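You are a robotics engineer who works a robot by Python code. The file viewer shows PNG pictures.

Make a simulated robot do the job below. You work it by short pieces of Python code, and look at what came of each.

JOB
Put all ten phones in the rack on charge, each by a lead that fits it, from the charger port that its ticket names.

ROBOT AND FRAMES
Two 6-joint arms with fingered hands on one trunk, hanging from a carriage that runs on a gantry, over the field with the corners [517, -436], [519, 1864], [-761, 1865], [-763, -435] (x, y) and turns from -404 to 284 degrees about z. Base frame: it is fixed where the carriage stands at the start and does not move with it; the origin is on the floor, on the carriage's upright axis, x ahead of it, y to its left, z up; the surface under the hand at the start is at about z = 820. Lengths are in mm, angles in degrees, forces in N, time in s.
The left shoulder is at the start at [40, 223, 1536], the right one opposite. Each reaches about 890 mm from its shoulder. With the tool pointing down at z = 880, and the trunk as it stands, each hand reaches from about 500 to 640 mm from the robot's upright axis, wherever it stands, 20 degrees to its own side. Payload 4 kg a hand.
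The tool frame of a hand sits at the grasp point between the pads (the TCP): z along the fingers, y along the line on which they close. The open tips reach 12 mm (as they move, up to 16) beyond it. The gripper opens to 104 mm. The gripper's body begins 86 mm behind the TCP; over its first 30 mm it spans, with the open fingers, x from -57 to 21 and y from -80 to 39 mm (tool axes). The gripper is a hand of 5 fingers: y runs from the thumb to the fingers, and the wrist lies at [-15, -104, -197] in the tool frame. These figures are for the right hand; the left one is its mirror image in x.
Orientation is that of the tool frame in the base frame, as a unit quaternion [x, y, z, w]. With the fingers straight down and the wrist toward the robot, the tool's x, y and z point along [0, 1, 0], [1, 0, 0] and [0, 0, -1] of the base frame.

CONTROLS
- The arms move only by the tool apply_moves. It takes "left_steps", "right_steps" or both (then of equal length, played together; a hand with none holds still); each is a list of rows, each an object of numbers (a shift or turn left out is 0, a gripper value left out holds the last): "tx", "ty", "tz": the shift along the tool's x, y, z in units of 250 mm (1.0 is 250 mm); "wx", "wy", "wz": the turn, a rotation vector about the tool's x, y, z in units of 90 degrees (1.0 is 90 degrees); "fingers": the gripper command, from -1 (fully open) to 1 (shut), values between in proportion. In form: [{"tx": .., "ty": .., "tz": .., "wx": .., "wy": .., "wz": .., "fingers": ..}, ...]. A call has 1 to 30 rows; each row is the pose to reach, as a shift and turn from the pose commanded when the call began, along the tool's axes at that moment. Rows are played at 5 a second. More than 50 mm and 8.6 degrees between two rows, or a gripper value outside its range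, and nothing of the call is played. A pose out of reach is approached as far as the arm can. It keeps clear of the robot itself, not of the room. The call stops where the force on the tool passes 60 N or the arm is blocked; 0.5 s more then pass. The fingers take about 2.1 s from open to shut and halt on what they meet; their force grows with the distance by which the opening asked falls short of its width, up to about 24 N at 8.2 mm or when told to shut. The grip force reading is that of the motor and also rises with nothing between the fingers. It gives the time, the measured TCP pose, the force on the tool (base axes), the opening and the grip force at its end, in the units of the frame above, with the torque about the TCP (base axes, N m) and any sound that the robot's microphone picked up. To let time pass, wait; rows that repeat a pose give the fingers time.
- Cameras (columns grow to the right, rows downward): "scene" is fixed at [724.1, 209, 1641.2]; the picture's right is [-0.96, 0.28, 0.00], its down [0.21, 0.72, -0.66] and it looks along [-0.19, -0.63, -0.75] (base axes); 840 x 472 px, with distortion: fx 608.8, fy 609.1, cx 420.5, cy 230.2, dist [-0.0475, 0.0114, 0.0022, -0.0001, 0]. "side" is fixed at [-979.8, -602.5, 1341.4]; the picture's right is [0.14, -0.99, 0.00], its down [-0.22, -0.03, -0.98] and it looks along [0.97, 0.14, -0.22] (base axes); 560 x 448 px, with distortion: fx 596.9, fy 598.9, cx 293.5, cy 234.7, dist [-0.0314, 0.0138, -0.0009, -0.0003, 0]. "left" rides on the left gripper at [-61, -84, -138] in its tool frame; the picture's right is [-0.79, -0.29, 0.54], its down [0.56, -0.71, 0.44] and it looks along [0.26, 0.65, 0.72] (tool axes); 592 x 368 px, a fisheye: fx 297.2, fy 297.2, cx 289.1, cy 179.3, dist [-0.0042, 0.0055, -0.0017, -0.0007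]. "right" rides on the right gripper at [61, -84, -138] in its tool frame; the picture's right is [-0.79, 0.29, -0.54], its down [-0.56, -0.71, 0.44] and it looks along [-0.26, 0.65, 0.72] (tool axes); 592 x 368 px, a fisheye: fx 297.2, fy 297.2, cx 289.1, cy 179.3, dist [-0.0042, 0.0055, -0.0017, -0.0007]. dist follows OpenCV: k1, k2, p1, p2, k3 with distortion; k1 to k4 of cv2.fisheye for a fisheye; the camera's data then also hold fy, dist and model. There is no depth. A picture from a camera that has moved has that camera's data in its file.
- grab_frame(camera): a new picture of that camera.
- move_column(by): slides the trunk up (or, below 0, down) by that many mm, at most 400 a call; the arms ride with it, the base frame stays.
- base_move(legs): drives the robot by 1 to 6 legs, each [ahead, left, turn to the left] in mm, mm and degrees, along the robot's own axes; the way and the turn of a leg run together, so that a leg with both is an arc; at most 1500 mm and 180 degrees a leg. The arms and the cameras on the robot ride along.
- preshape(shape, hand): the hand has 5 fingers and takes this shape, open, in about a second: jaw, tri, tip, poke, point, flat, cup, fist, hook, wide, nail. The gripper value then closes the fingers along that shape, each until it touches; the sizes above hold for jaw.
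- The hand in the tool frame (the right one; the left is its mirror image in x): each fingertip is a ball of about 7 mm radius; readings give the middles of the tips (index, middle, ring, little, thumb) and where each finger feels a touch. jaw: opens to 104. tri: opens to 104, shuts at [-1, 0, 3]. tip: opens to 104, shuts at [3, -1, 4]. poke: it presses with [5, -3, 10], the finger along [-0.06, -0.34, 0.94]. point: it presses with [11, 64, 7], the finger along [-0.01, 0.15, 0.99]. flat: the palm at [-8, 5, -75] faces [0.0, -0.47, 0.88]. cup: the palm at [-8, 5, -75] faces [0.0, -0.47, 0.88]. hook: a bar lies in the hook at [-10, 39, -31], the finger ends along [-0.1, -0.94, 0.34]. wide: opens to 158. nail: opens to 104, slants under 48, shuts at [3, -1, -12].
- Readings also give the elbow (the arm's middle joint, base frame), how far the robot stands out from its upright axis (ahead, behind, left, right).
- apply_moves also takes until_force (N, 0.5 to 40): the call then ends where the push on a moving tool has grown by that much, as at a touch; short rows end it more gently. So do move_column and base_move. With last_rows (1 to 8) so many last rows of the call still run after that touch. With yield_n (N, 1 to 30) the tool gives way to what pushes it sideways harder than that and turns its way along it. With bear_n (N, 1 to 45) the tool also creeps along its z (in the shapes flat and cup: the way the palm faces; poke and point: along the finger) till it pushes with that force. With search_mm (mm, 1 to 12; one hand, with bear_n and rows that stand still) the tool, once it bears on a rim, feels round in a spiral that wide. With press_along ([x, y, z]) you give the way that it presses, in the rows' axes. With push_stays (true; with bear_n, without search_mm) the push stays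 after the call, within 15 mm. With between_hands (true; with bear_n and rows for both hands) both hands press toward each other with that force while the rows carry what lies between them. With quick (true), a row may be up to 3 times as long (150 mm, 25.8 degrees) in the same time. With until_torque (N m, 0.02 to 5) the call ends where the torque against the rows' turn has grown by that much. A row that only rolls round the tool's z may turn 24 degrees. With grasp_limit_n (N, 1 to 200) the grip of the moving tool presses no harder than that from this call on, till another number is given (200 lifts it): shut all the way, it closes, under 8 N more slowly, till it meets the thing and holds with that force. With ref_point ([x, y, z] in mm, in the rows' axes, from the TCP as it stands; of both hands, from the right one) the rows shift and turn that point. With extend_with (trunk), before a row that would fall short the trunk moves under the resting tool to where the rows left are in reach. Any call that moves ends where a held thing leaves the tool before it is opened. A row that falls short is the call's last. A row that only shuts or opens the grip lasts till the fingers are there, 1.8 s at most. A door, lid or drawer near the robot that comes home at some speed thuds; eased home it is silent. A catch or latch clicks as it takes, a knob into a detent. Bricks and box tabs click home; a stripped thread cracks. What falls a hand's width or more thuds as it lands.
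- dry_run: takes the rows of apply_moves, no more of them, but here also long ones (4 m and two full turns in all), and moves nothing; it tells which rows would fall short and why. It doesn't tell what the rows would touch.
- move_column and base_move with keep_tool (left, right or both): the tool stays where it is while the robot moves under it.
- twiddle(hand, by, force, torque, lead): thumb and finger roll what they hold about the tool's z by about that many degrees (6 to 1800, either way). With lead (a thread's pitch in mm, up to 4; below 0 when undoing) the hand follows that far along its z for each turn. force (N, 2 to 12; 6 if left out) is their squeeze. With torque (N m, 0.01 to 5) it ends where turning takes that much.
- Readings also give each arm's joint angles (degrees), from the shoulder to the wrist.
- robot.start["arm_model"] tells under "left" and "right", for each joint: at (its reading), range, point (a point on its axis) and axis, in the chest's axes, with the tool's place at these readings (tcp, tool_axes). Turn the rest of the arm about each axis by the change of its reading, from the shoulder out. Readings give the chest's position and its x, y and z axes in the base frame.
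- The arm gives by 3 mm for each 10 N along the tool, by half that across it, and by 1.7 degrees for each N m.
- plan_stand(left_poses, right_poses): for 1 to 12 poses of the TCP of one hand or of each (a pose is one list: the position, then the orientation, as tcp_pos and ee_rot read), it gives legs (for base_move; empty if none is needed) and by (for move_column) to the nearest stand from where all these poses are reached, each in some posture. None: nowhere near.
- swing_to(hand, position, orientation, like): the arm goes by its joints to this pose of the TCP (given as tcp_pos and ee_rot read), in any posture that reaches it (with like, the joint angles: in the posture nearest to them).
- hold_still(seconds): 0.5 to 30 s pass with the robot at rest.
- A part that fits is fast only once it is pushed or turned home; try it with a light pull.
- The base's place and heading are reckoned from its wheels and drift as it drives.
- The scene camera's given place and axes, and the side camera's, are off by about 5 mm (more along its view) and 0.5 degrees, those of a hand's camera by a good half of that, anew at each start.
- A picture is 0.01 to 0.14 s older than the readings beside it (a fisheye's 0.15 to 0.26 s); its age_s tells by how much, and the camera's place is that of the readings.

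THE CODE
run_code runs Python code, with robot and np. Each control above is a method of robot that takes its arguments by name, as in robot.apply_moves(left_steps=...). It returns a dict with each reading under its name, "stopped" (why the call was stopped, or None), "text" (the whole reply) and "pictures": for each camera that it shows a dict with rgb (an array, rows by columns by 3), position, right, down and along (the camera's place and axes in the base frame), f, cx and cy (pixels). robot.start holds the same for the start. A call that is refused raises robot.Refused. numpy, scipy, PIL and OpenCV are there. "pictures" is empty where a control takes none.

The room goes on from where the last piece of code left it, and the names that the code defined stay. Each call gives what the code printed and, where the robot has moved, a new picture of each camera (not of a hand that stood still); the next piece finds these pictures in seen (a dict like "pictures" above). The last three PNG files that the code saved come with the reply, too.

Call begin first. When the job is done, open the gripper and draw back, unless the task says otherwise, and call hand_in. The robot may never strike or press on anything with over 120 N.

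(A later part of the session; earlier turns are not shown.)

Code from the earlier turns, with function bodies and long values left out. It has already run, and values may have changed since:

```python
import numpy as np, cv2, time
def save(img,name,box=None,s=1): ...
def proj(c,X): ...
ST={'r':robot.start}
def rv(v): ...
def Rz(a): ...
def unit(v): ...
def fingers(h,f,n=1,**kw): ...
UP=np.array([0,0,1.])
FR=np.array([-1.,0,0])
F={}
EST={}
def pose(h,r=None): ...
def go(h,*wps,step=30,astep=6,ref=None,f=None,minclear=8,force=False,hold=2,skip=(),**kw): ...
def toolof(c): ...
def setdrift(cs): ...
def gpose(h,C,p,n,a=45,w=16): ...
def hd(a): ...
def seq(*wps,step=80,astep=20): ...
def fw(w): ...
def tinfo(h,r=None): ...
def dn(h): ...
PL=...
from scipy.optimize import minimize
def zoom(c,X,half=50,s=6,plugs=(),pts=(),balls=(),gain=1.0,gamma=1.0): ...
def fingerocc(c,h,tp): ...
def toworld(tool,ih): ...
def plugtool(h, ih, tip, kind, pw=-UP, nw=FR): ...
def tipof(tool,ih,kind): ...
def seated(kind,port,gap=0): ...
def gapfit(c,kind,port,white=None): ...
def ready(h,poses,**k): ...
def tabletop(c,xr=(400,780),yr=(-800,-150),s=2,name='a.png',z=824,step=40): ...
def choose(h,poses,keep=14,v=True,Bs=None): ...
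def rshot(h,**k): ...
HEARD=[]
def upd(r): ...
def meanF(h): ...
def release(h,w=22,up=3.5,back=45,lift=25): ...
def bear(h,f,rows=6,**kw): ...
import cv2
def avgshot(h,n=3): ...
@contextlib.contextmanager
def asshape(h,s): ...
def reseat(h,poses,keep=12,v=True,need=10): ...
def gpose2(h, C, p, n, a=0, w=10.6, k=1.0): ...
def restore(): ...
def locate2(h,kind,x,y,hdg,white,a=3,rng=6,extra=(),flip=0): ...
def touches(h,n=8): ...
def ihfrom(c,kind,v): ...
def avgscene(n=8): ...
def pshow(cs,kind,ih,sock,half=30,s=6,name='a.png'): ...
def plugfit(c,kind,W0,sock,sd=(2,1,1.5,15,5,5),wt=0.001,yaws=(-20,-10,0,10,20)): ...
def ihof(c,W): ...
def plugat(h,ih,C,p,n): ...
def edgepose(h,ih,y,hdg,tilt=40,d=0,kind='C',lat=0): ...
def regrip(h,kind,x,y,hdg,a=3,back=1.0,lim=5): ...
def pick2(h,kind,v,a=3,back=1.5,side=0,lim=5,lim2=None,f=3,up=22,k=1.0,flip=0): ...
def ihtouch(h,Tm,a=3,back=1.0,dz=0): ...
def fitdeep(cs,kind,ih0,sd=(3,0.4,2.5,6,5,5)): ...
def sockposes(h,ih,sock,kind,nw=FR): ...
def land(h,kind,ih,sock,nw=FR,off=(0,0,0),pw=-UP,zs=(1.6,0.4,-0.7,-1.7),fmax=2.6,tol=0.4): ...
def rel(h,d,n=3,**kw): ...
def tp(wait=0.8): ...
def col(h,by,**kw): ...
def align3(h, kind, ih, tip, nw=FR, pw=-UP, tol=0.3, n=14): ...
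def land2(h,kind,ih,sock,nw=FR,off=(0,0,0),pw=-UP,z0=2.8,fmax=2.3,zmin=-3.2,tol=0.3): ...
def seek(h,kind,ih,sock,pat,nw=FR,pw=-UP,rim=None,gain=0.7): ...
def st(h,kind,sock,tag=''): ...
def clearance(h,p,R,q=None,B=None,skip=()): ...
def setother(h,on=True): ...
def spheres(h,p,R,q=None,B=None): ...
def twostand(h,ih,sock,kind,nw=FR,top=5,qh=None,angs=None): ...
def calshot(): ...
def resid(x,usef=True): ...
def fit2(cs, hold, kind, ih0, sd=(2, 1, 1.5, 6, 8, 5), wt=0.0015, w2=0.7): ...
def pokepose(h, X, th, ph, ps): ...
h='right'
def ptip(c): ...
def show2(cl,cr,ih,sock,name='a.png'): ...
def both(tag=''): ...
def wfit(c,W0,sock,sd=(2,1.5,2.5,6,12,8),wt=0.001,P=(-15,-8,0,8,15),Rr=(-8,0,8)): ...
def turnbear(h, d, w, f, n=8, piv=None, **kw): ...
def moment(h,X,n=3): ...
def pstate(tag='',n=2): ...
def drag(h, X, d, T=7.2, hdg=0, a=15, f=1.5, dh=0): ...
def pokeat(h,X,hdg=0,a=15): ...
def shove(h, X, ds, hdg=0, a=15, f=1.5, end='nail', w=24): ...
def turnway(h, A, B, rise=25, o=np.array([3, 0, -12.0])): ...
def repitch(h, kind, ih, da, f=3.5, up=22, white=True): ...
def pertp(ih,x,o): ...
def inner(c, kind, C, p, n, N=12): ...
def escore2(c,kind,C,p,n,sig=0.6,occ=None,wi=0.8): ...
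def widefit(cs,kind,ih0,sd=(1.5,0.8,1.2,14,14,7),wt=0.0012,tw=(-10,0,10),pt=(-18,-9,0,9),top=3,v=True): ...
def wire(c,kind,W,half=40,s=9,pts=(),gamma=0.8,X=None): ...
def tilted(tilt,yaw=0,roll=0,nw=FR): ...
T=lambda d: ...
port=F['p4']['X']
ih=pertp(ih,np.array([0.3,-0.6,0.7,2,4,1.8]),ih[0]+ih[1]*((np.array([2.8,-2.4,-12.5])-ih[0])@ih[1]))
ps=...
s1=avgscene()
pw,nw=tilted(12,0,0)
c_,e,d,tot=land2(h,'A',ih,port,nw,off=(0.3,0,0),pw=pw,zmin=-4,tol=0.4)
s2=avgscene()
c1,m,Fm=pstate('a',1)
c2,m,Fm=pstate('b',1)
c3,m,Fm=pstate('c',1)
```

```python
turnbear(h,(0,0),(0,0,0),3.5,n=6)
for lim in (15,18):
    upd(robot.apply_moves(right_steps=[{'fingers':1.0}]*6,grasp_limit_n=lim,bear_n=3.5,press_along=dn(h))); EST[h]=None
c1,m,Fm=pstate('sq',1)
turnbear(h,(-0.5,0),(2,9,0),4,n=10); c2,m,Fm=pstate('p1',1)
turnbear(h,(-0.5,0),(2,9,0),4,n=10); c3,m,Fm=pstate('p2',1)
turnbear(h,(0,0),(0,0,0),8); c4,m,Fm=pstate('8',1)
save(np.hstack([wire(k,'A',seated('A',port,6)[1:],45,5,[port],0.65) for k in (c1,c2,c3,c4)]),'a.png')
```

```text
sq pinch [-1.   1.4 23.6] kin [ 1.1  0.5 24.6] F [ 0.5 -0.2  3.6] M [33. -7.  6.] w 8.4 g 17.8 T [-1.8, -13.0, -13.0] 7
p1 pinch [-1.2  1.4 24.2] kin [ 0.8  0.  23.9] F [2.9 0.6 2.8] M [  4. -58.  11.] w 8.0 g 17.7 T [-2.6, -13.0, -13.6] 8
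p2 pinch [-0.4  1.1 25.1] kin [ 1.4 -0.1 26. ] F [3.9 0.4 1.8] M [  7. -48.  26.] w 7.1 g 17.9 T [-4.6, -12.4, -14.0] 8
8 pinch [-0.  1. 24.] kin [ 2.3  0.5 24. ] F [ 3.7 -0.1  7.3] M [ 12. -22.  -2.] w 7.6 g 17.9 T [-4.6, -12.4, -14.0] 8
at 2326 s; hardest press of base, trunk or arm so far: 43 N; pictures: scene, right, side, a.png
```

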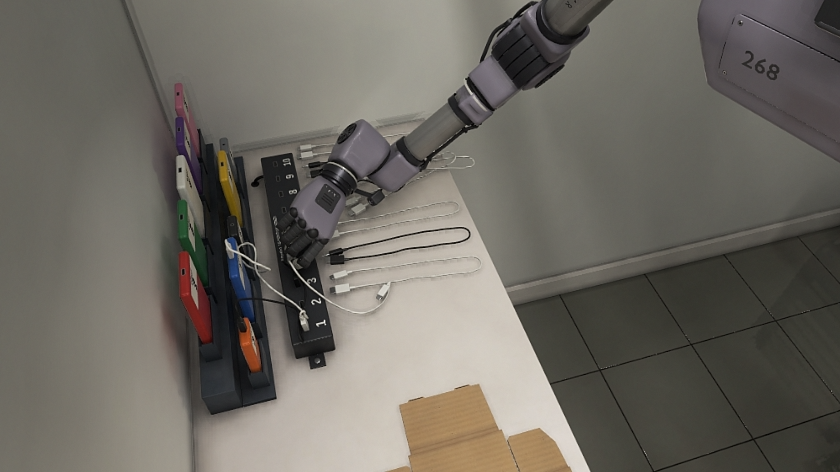

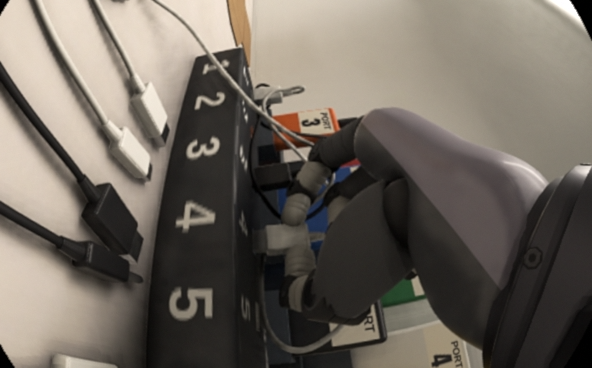

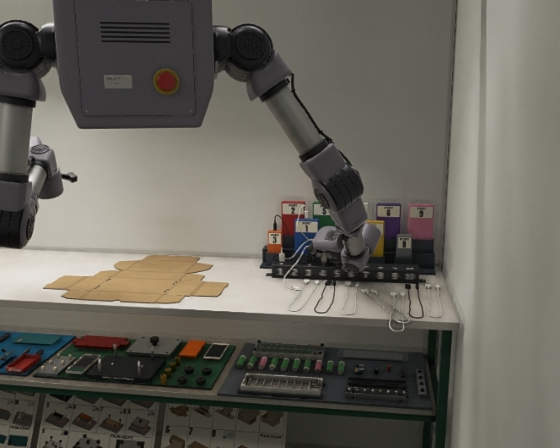

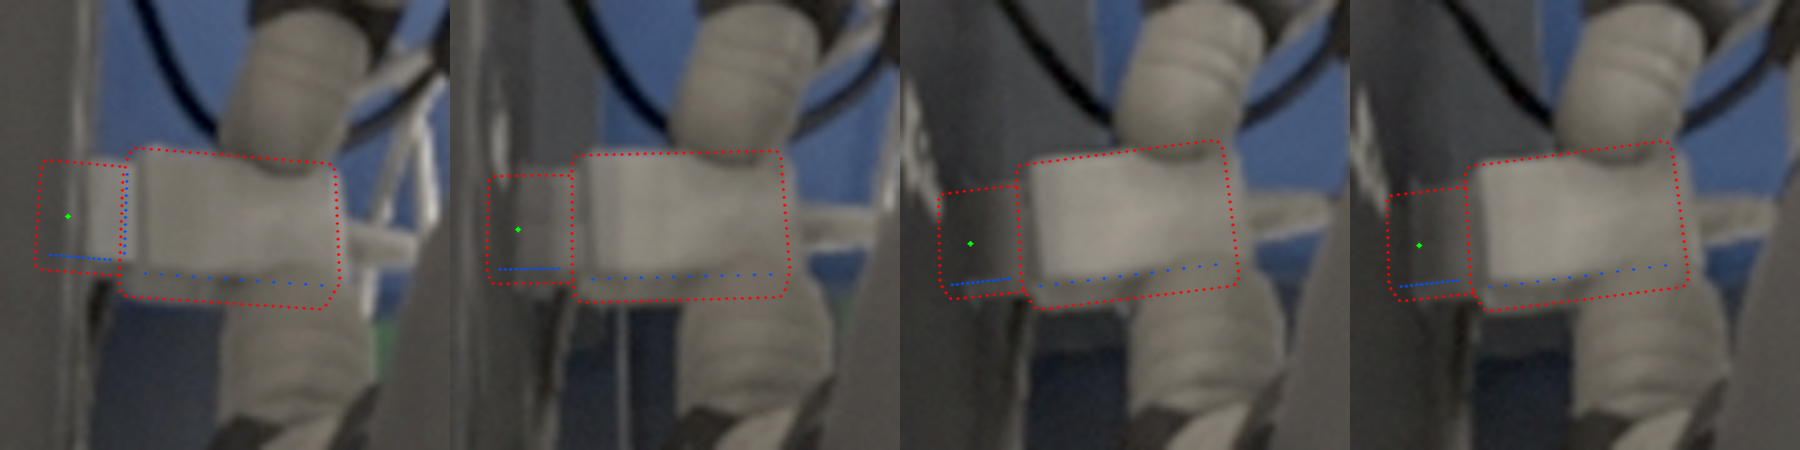

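```python
def standW(kind,sock,x,nw=FR):
    # x: gap, lean to +x, lean to +y, twist, tip shift x, y
    R=rv([-x[2],x[1],0])@Rz(x[3]); p=R@(-UP); return sock+[x[4],x[5],0]-p*(x[0]+PL[kind]['L']/2),p,R@nw
def standfit(c,kind,sock,gaps=(1.5,3,4.5,6,7.5),leans=(-8,0,8),v=True):
    h=c['hand']; occf=fingerocc(c,h,c['ft']); e_=sock+[-36 if kind=='A' else -4.5,0,0] if c['position'][2]<sock[2] else sock+[-2,0,0]
    u0=proj(c,e_+[0,0,0.8]); d=unit(proj(c,e_+[0,5,0.8])-proj(c,e_+[0,-5,0.8])); e=np.array([-d[1],d[0]]); e*=np.sign(e@(proj(c,sock+[0,0,14])-u0))
    occ=lambda pts:occf(pts)|((pts-u0)@e<0); sd=np.array([10,10,6,6,0.5,0.6])
    f=lambda x,sig:-escore2(c,kind,*standW(kind,sock,x),sig,occ)+0.002*np.sum(((x-[4,0,0,0,0,0])/sd)**2)
    out=[]
    for l_ in leans:
        x=min([np.array([g,l_,ly,t,0,0.]) for g in gaps for ly in (-5,0,5) for t in (-6,0,6)],key=lambda x:f(x,0.9)); st=np.array([.8,4,3,4,.4,.4])
        for sig in (0.9,0.6):
            s_=minimize(f,x,args=(sig,),method='Nelder-Mead',options=dict(initial_simplex=np.vstack([x,x+np.diag(st)]),xatol=0.04,fatol=1e-5,maxfev=250)); x=s_.x; st=st*0.6
        out.append((s_.fun,x))
    out.sort(key=lambda t:t[0])
    if v: print(' stand gap,leanx,leany,twist',[(round(float(-a),3),np.round(x,1).tolist()) for a,x in out])
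    c['W']=standW(kind,sock,out[0][1]); return out[0][1]
c5=avgshot(h); x_=standfit(c5,'A',port); s2=avgscene()
save(np.hstack([wire(c5,'A',c5['W'],40,8,[port],0.55),zoom(s2,port+[0,0,20],40,8,[('A',*c5['W'])],pts=[port],gamma=0.7)]),'a.png')
```

```text
stand gap,leanx,leany,twist [(0.182, [7.8, 9.5, 4.3, 0.9, -0.1, 0.0]), (0.162, [8.1, -5.8, -3.2, -1.8, -0.1, -0.1]), (0.161, [7.6, 5.5, 0.8, -2.9, -0.2, 0.1])]
at 2327 s; hardest press of base, trunk or arm so far: 43 N; pictures: scene, side, a.png
```

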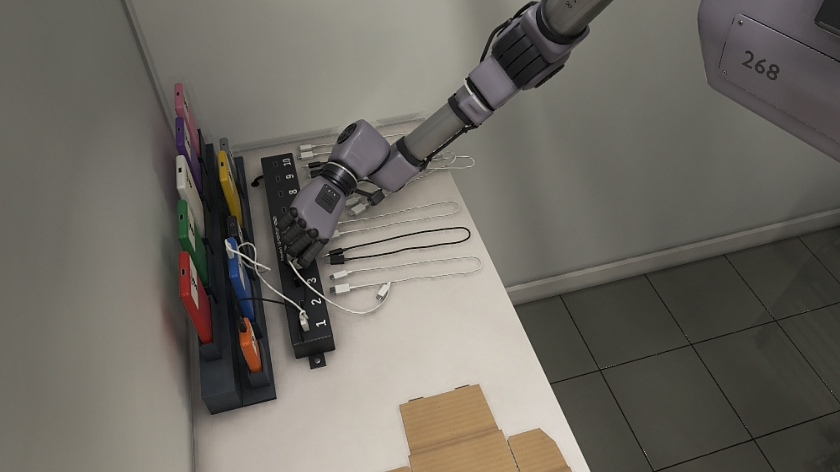

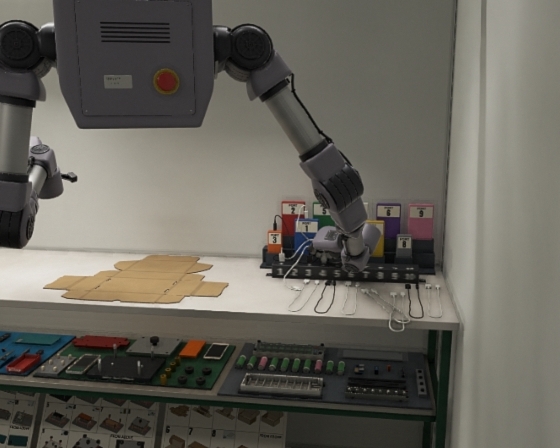

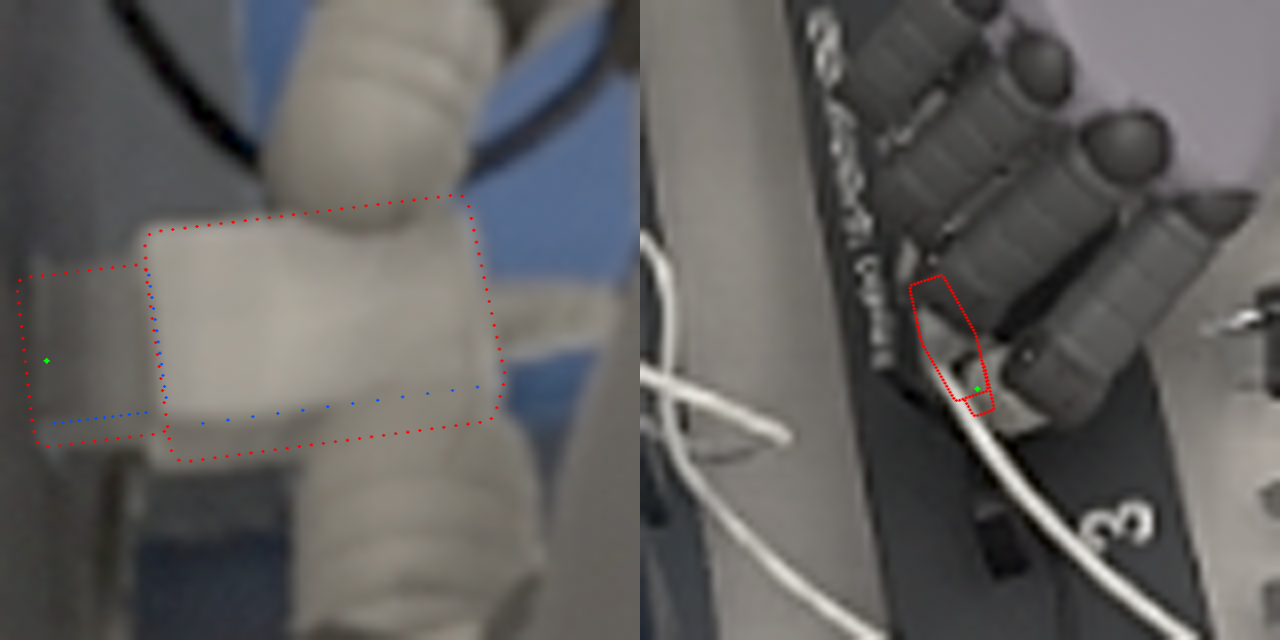

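```python
turnbear(h,(-4,-1.3),(1,-7,0),5.5,n=12); c1,m,Fm=pstate('up',1); x_=standfit(c1,'A',port,gaps=(4.5,6,7.5))
turnbear(h,(-x_[1]*0.35,-x_[2]*0.3),(0,0,0),8,n=10); c2,m,Fm=pstate('8',1); x_=standfit(c2,'A',port,gaps=(3,4.5,6,7.5))
save(np.hstack([wire(k,'A',k['W'],40,7,[port],0.55) for k in (c1,c2)]),'a.png')
```

```text
up pinch [-3.6  0.6 23.5] kin [-1.3 -0.6 24.6] F [3.  0.6 6.8] M [-39.  19. -49.] w 7.8 g 18.3 T [-4.6, -12.4, -14.0] 9
 stand gap,leanx,leany,twist [(0.171, [7.0, 7.2, 4.8, 1.6, 0.0, 0.4]), (0.165, [7.2, 2.3, 2.7, -1.1, -0.3, -0.0]), (0.147, [7.2, -5.7, -1.0, -3.7, -0.1, 0.1])]
8 pinch [-5.3  0.  23.5] kin [-4.2 -1.5 24.5] F [3.9 2.5 8.5] M [-28.  11.  44.] w 7.7 g 17.8 T [-5.3, -12.3, -14.5] 4
 stand gap,leanx,leany,twist [(0.172, [6.3, 6.9, 5.0, -0.3, -0.0, 0.2]), (0.166, [7.1, 1.6, 3.7, 0.6, -0.2, 0.0]), (0.152, [7.3, -6.7, 1.0, -0.5, 0.1, 0.0])]
at 2333 s; hardest press of base, trunk or arm so far: 43 N; pictures: scene, right, side, a.png
```

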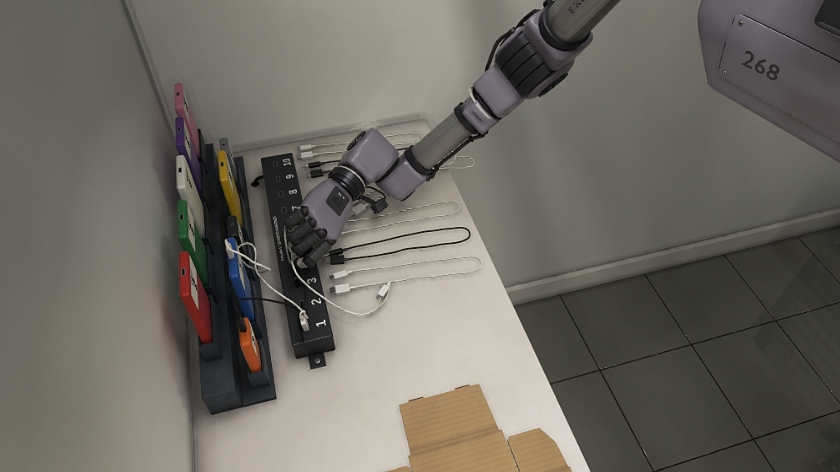

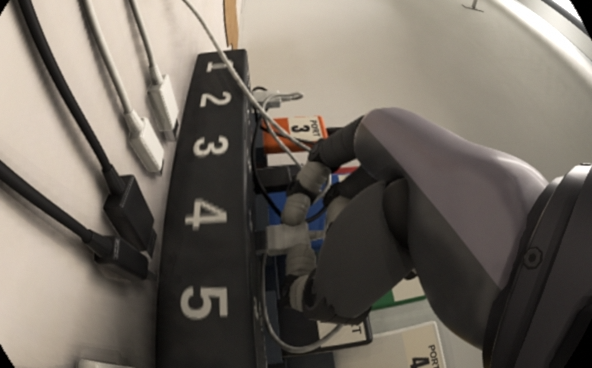

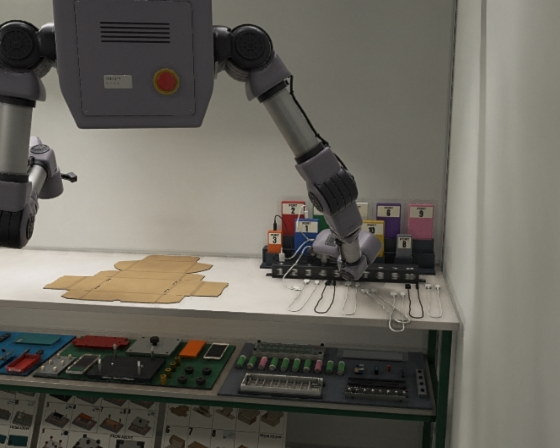

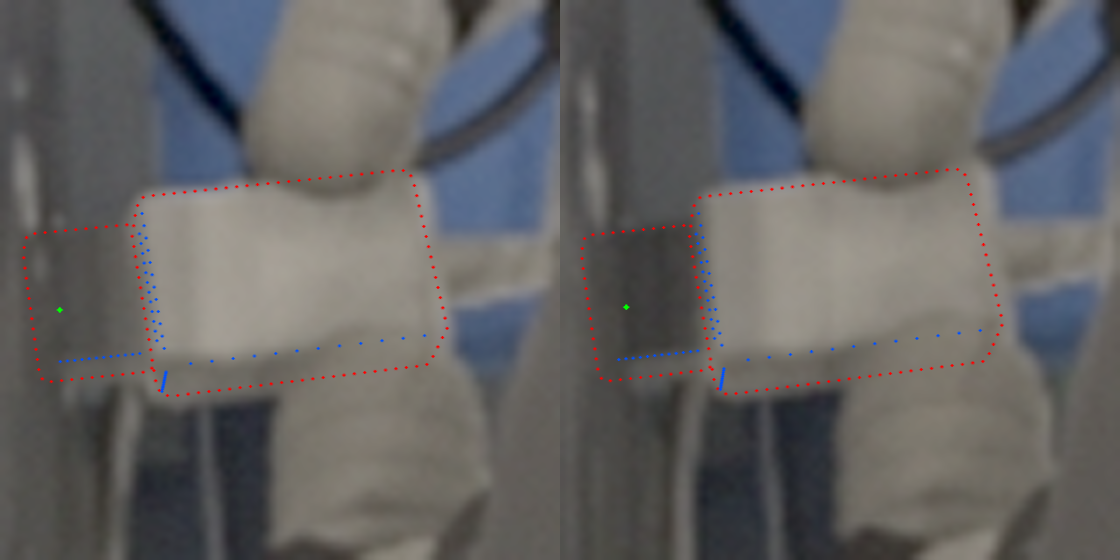

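```python
turnbear(h,(1.5,0.2),(4,-4,1),6,n=10); c1,m,Fm=pstate('rel',1); cs=[c1]; n0=len(HEARD)
for f_ in (10,12.5):
    turnbear(h,(-0.4,0),(0,0,0),f_); c_,m,Fm=pstate(str(f_),1); cs.append(c_)
    if len(HEARD)>n0 or ST['r'][h+'_grip_width']<4 or Fm[2]<f_-3: break
save(np.hstack([wire(k,'A',seated('A',port,6)[1:],40,7,[port],0.55) for k in cs]),'a.png')
```

```text
rel pinch [-6.  -1.3 23.3] kin [-3.7 -2.1 24.9] F [1.8 0.7 7.6] M [-16. -24.  23.] w 7.5 g 17.7 T [-5.3, -12.3, -14.5] 9
10 pinch [-5.6 -1.6 22. ] kin [-3.4 -2.4 23.8] F [ 1.3  0.6 10. ] M [-35.  51.  34.] w 7.5 g 17.7 T [-5.3, -12.3, -14.5] 10
12.5 pinch [-5.6 -1.2 20.7] kin [-2.6 -1.4 20.7] F [ 1.8  0.8 12. ] M [-22. -31.  34.] w 7.5 g 17.8 T [-5.3, -12.3, -14.5] 8
at 2340 s; hardest press of base, trunk or arm so far: 43 N; pictures: scene, right, side, a.png
```

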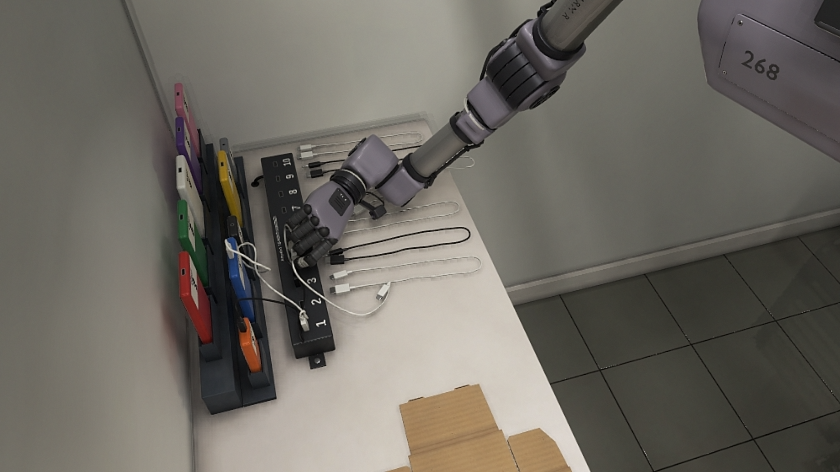

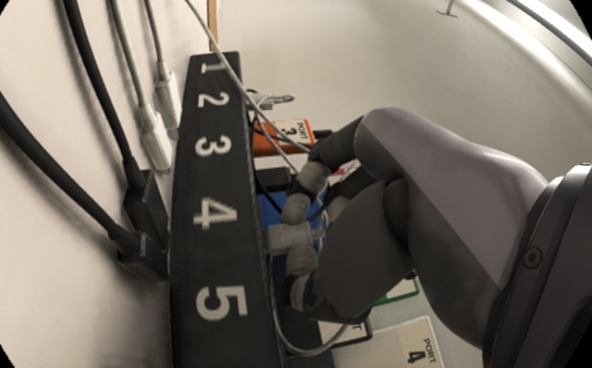

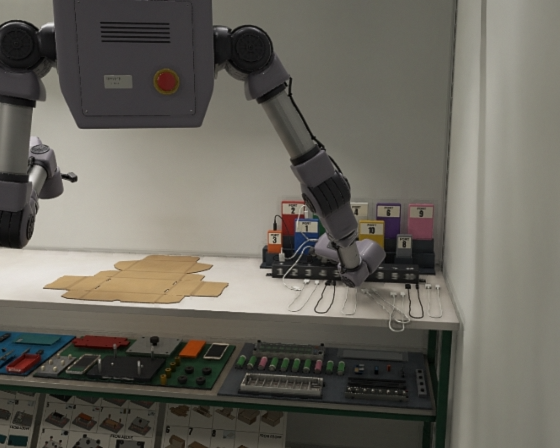

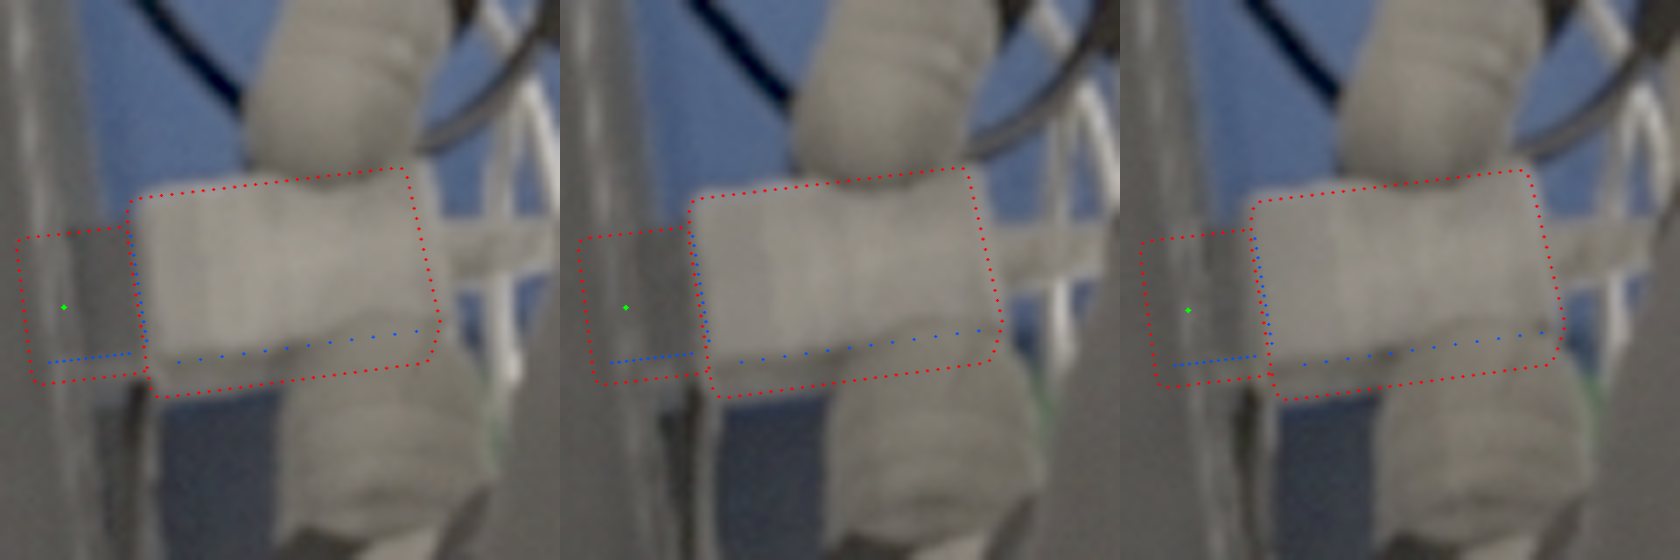

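```python
cs=[]; n0=len(HEARD)
for f_ in (14.5,17):
    turnbear(h,(-0.3,0),(0,0,0.5),f_); c_,m,Fm=pstate(str(f_),1); cs.append(c_)
    if len(HEARD)>n0 or ST['r'][h+'_grip_width']<4 or Fm[2]<f_-3: break
save(np.hstack([wire(k,'A',seated('A',port,3)[1:],40,7,[port],0.55) for k in cs]),'a.png')
```

```text
14.5 pinch [-5.4  0.  19.4] kin [-3.4  0.  19.7] F [ 1.7  0.5 14.2] M [13. 48. 31.] w 7.6 g 17.9 T [-4.4, -10.7, -14.1] 8
17 pinch [-5.5 -0.3 18.5] kin [-2.3 -1.7 19.4] F [ 1.3  1.  16.4] M [-2.  0. -1.] w 7.6 g 18.3 T [-4.7, -10.8, -14.9] 5
at 2345 s; hardest press of base, trunk or arm so far: 43 N; pictures: scene, side, a.png
```

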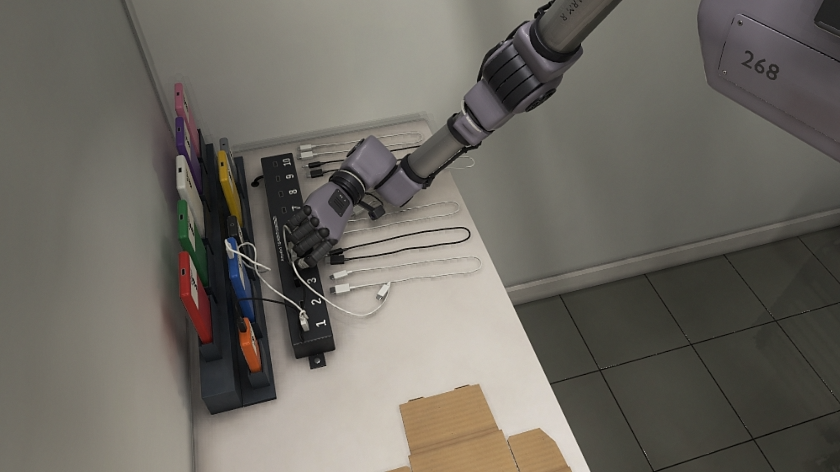

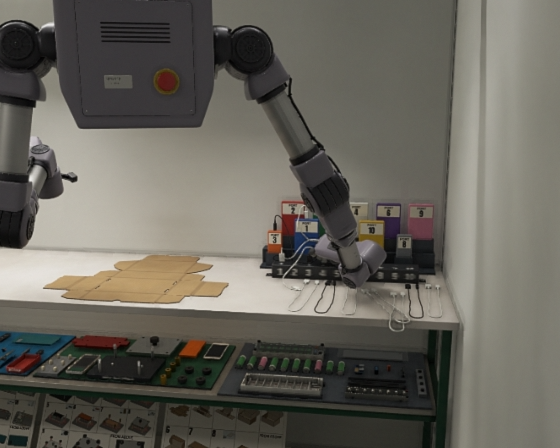

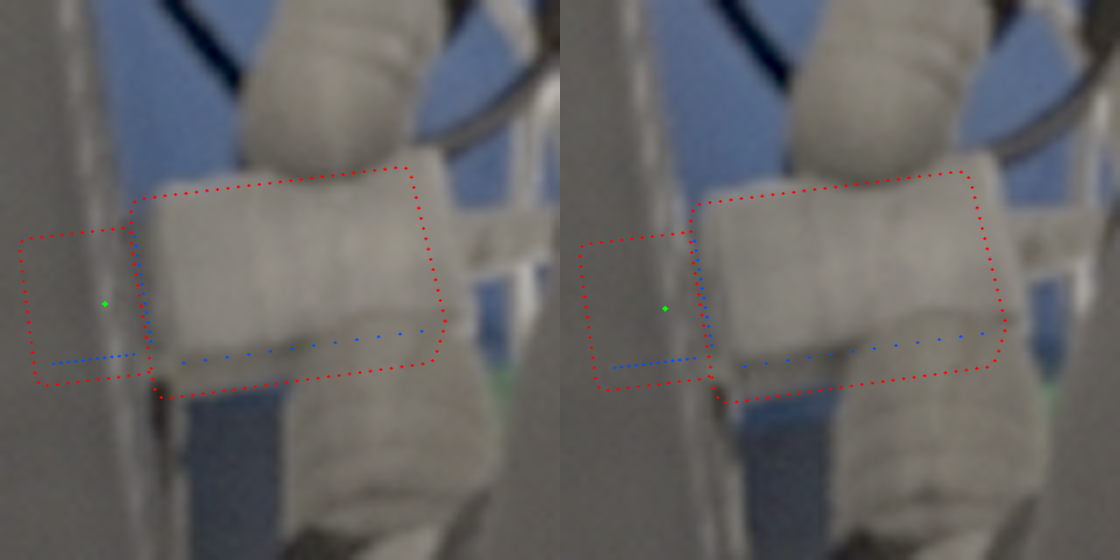

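```python
turnbear(h,(0,0),(0,0,0),4,n=6); c0_,m,Fm=pstate('un',1)
turnbear(h,(2.2,0),(0,0,0),5,n=8); c1,m,Fm=pstate('tip',1); cs=[c1]; n0=len(HEARD)
for f_ in (11,15,18):
    turnbear(h,(0,0),(0,0,0),f_); c_,m,Fm=pstate(str(f_),1); cs.append(c_)
    if len(HEARD)>n0 or ST['r'][h+'_grip_width']<4 or Fm[2]<f_-3: break
save(np.hstack([wire(k,'A',seated('A',port,3)[1:],40,5,[port],0.55) for k in cs]),'a.png')
```

```text
un pinch [-5.5 -0.8 19.5] kin [-3.7 -1.8 19.2] F [4.4 0.2 4.7] M [-27.  37.  46.] w 6.9 g 17.8 T [-5.2, -12.1, -14.1] 8
tip pinch [-4.6 -0.4 19.7] kin [-3.  -1.6 19.5] F [1.7 1.1 6. ] M [-40.  34.  -3.] w 7.2 g 18.5 T [-5.3, -10.9, -13.7] 6
11 pinch [-4.4 -0.7 19.2] kin [-2.8 -1.8 19.8] F [ 1.2  1.4 11. ] M [-2. 25. 21.] w 7.3 g 17.6 T [-5.3, -10.9, -13.7] 8
>> heard: snap t 2352.8
15 pinch [-4. -0. 15.] kin [-1.9 -1.7 15.4] F [ 0.6  1.4 11.7] M [-53.   4.  34.] w 7.7 g 17.7 T [-4.9, -11.2, -14.3] 10
at 2353 s; hardest press of base, trunk or arm so far: 43 N; pictures: scene, right, side, a.png
```

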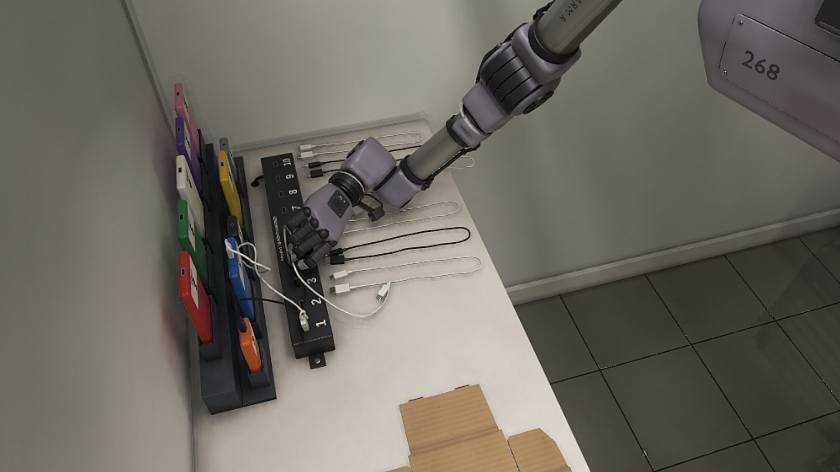

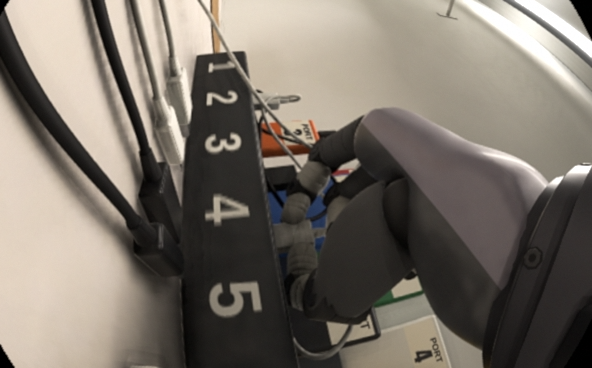

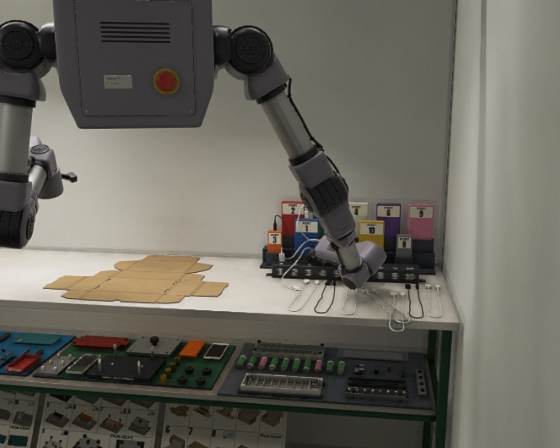

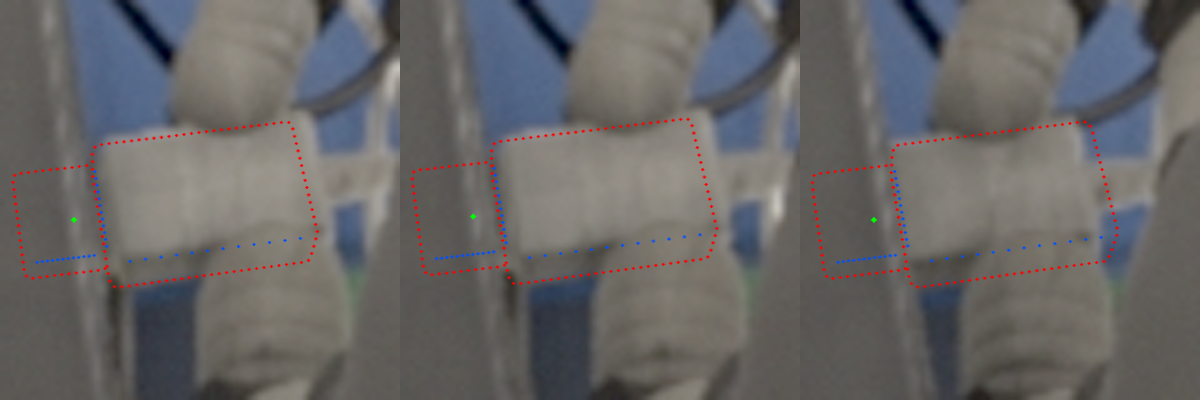

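```python
turnbear(h,(0,0),(0,0,0),1.5,n=6)
release(h,w=20,up=0.5,back=60,lift=40)
p_,R_=pose(h); go(h,(p_+[-30,-30,50],R_)); c_=avgshot(h); print(c_['n'],gapfit(c_,'A',port)); s1=avgscene()
save(cv2.resize(s1['rgb'][190:380,200:480],None,fx=4,fy=4,interpolation=cv2.INTER_CUBIC),'a.png')
tabletop(s1,xr=(520,720),yr=(-480,-280),s=3,name='b.png')
```

```text
r w 19.9 g 0.1 F [1.27, 0.85, 4.52] I [7.5, 15.7, -12.2] T [-0.2, -16.4, -13.0] touch [None, None, None, None, [3.5, -42.9, -14.8]] [] 
30 0.75
at 2363 s; hardest press of base, trunk or arm so far: 43 N; pictures: scene, right, side, a.png, b.png
```

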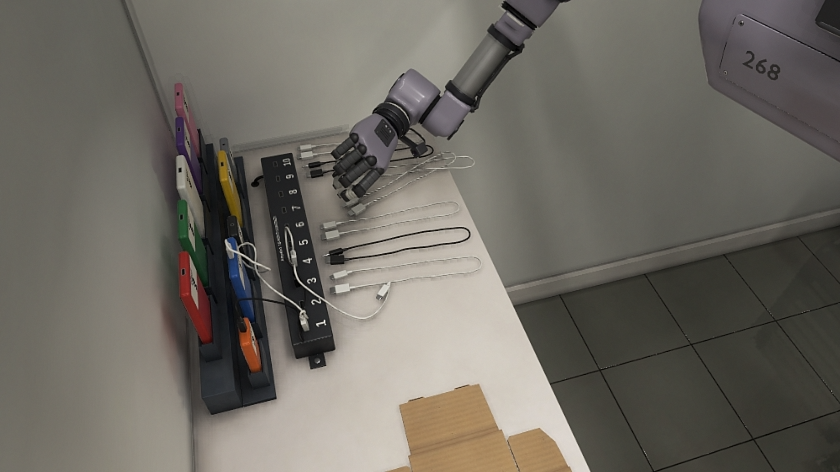

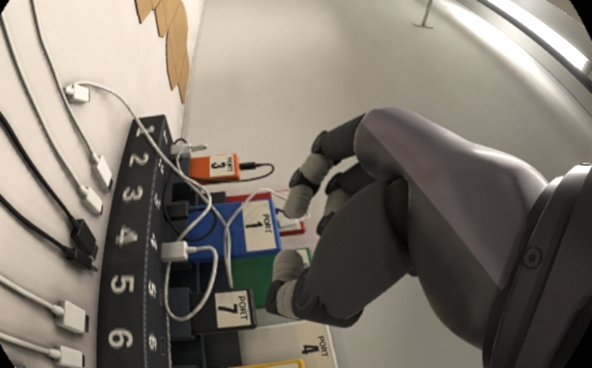

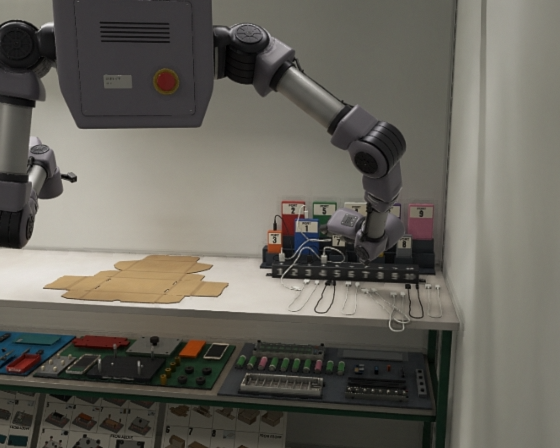

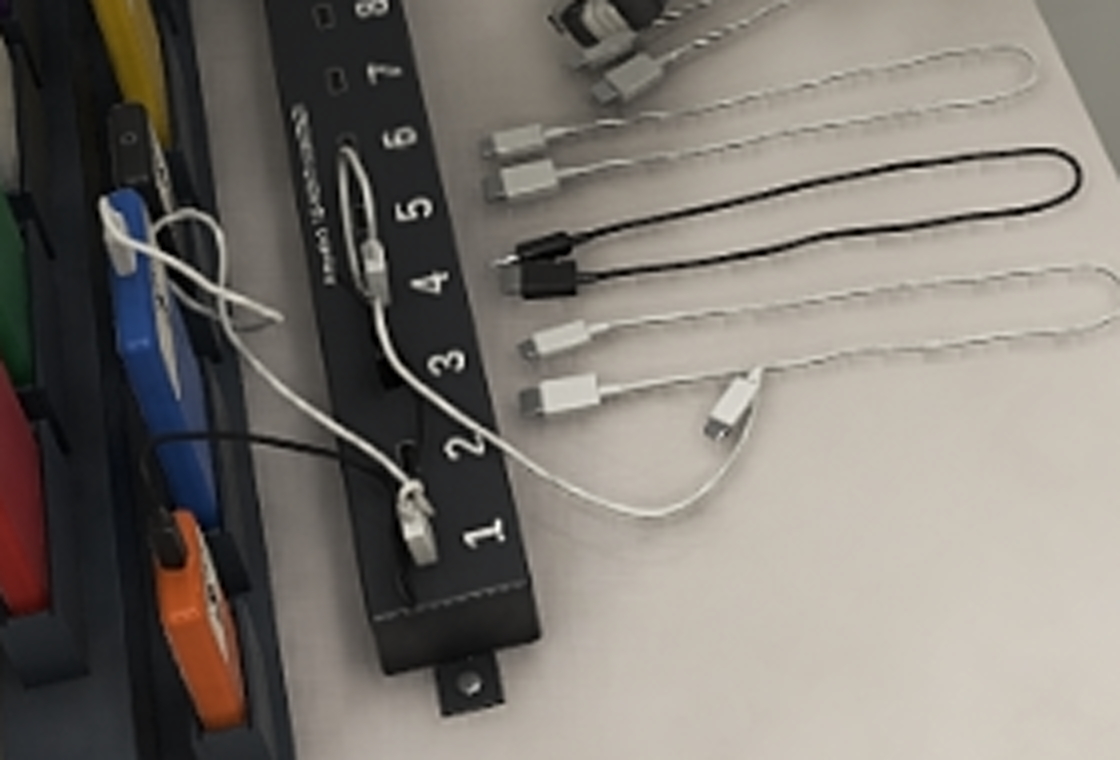

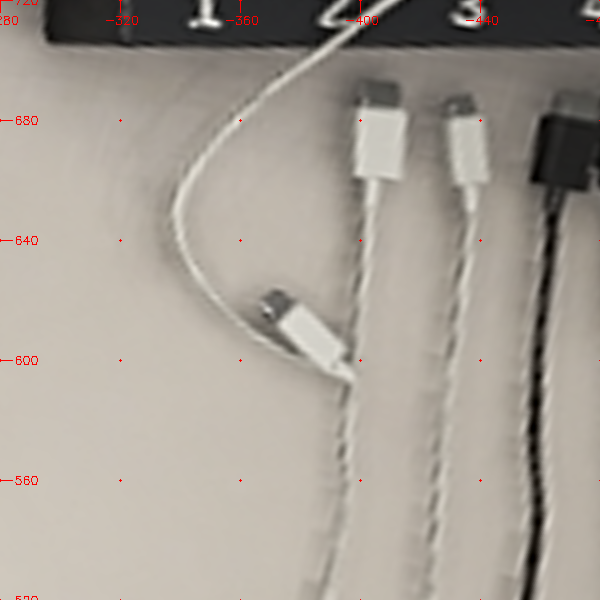

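```python
PORTDONE={1,3,4}
def cseq(h,x,y,hdg,sock,kind='C',nw=FR,amax=32):
    with asshape(h,'nail'):
        W=PL[kind]['W']; g=gpose2(h,(x,y,828),hd(hdg),UP,3,W); hv=(g[0]-22*hd(hdg)+[0,0,110],g[1]); up=(g[0]+[0,0,110],g[1])
        i1=gpose(h,sock+70*nw+[0,0,65],-UP,nw,3,W); i2=gpose(h,sock+[0,0,24],-UP,nw,-3,W); i3=gpose(h,sock+[0,0,15],-UP,nw,amax,W); i4=(i3[0]+60*nw+[0,0,30],i3[1])
    return seq(hv,g,up),seq(i1,i2,i3,i4)
sock=F['s_white']['X']; a_,b_=cseq(h,608,-384,45,sock)
try:
    B,q=choose(h,seq(*a_,*b_))
except Exception as e: print(e)
B,q=choose(h,a_)
```

```text
stand 11 [ 200. -220. 1490.   20.] margin 11 clear 47 q5 26 [-20   9 116 153  88 -97] [-18  46  78 -27  29   8]
stand 26 [ 200.66 -121.74 1434.5    20.16] margin 26 clear 148 q5 67 [-26   7 117 -30 -84  86] [-22   4 115 -32 -84  84]
at 2363 s; hardest press of base, trunk or arm so far: 43 N; pictures: none, as the robot has not moved
```

```python
fingers(h,fw(20),2)
c_=ready(h,seq(*a_,*b_)); 
v,c_=locate2(h,'C',608,-384,45,True,rng=6)
save(np.hstack([wire(c_,'C',c_['W'][1:],55,6),zoom(c_,c_['W'][1],55,6,gamma=0.8)]),'a.png')
```

```text
stand 11 [ 200. -220. 1490.   20.] margin 11 clear 47 q5 26 [-20   9 116 153  88 -97] [-18  46  78 -27  29   8]
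transit via 6 clear [96. 94.] cap [80. 60.]
reg n 12 rms 0.21 shift [-0.32  0.67  0.08] [-0.18 -0.09 -0.1 ]
drift yaw -0.19 at work [-0.65  0.17  0.  ]
flat [ 608.81 -383.55   46.4 ] 0.357 n 7
at 2377 s; hardest press of base, trunk or arm so far: 43 N; pictures: scene, right, left, side, a.png
```

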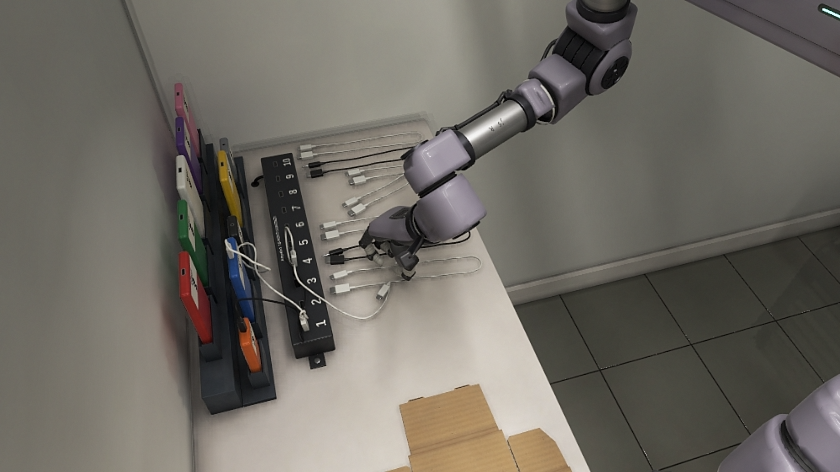

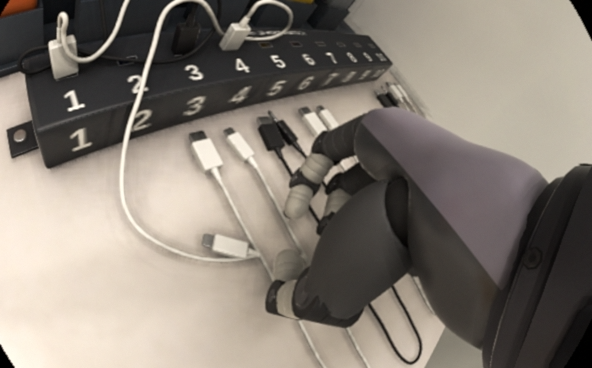

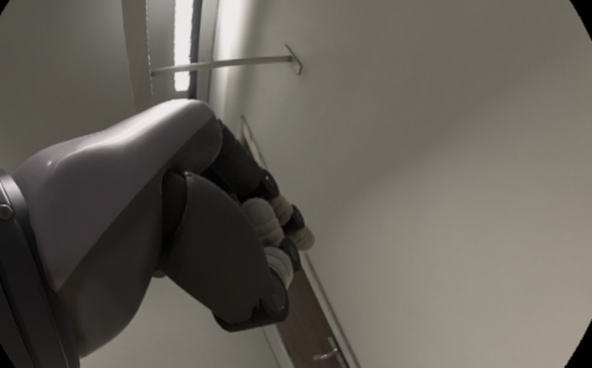

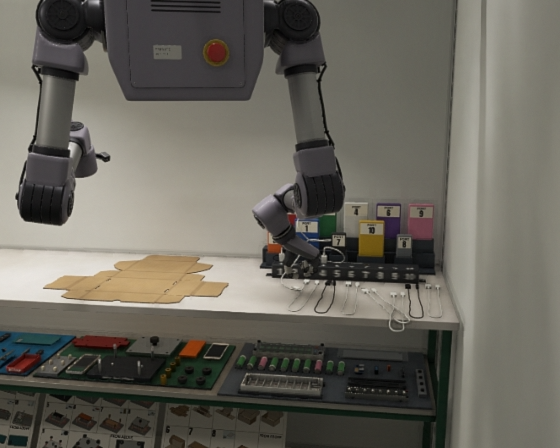

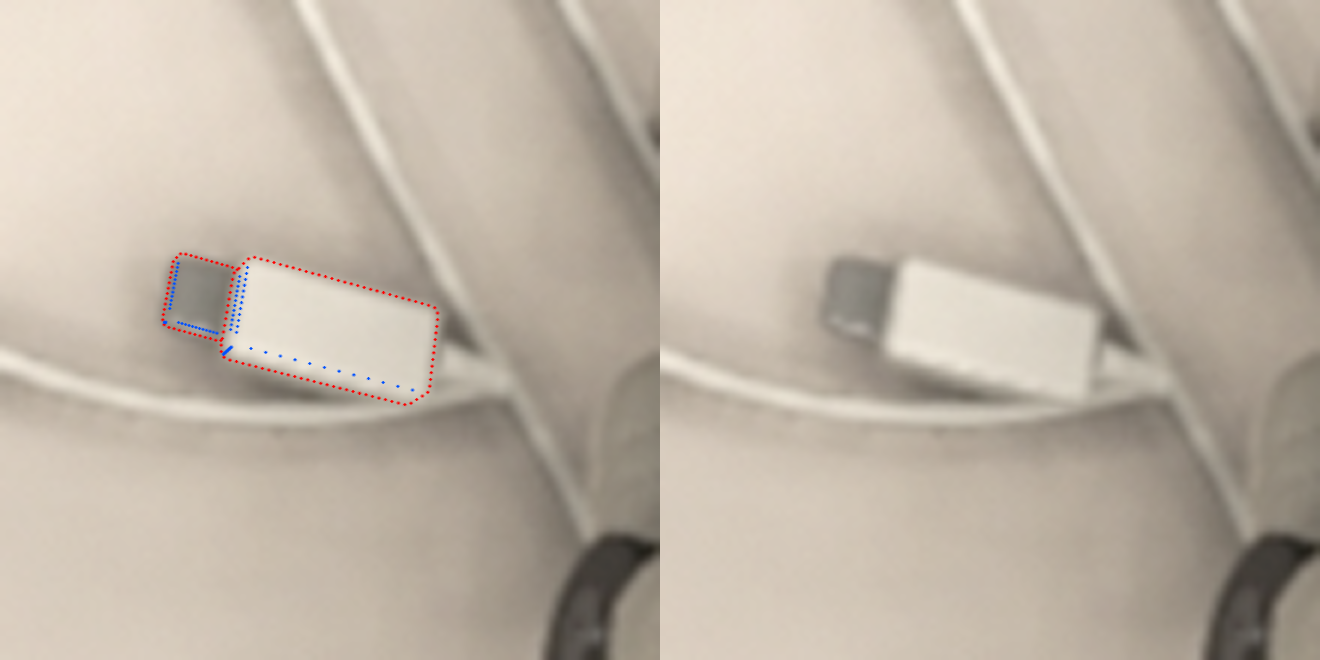

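```python
def slide(h,d,f=2.0,step=3):
    R=pose(h)[1]; n=min(28,max(3,int(np.linalg.norm(d)/step))); rows=[]
    for k in list(range(1,n+1))+[n,n]:
        t=R.T@np.array([d[0],d[1],0.])*k/n/250; rows.append(dict(tx=float(t[0]),ty=float(t[1]),tz=float(t[2])))
    upd(robot.apply_moves(**{h+'_steps':rows},bear_n=f,press_along=dn(h))); EST[h]=None
def setdown(h,kind,v,a=3,back=1.5,side=0,f=3):
    p_=hd(v[2]); W=PL[kind]['W']; g=gpose2(h,np.array([v[0],v[1],828.0])-back*p_+side*np.cross(UP,p_),p_,UP,a,W,1.0)
    go(h,(g[0]+[0,0,22],g[1]),minclear=-2); go(h,(g[0]+[0,0,10],g[1]),minclear=-2); c=rshot(h)
    go(h,(g[0]+[0,0,5],g[1]),step=3,minclear=-5); bear(h,f,10); c1=rshot(h); print(' tips',np.round(c1['tips'],1).tolist(),c1['n'],meanF(h)); return c1
fingers(h,fw(17),2)
c1=setdown(h,'C',v,back=-15,side=-1.5,f=2)
slide(h,-19*hd(v[2])); c2=rshot(h); print(np.round(c2['tips'],1).tolist(),meanF(h))
save(np.hstack([zoom(k,np.mean(k['tips'],0),55,6,[c_['W']],gamma=0.8) for k in (c1,c2)]),'a.png')
```

```text
tips [[631.4, -386.4, 828.1], [609.7, -364.6, 829.6]] 7 [-0.31 -0.32  1.81]
[[618.9, -399.3, 828.0], [596.7, -377.5, 829.0]] [0.87 0.83 2.26]
at 2388 s; hardest press of base, trunk or arm so far: 43 N; pictures: scene, right, side, a.png
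```

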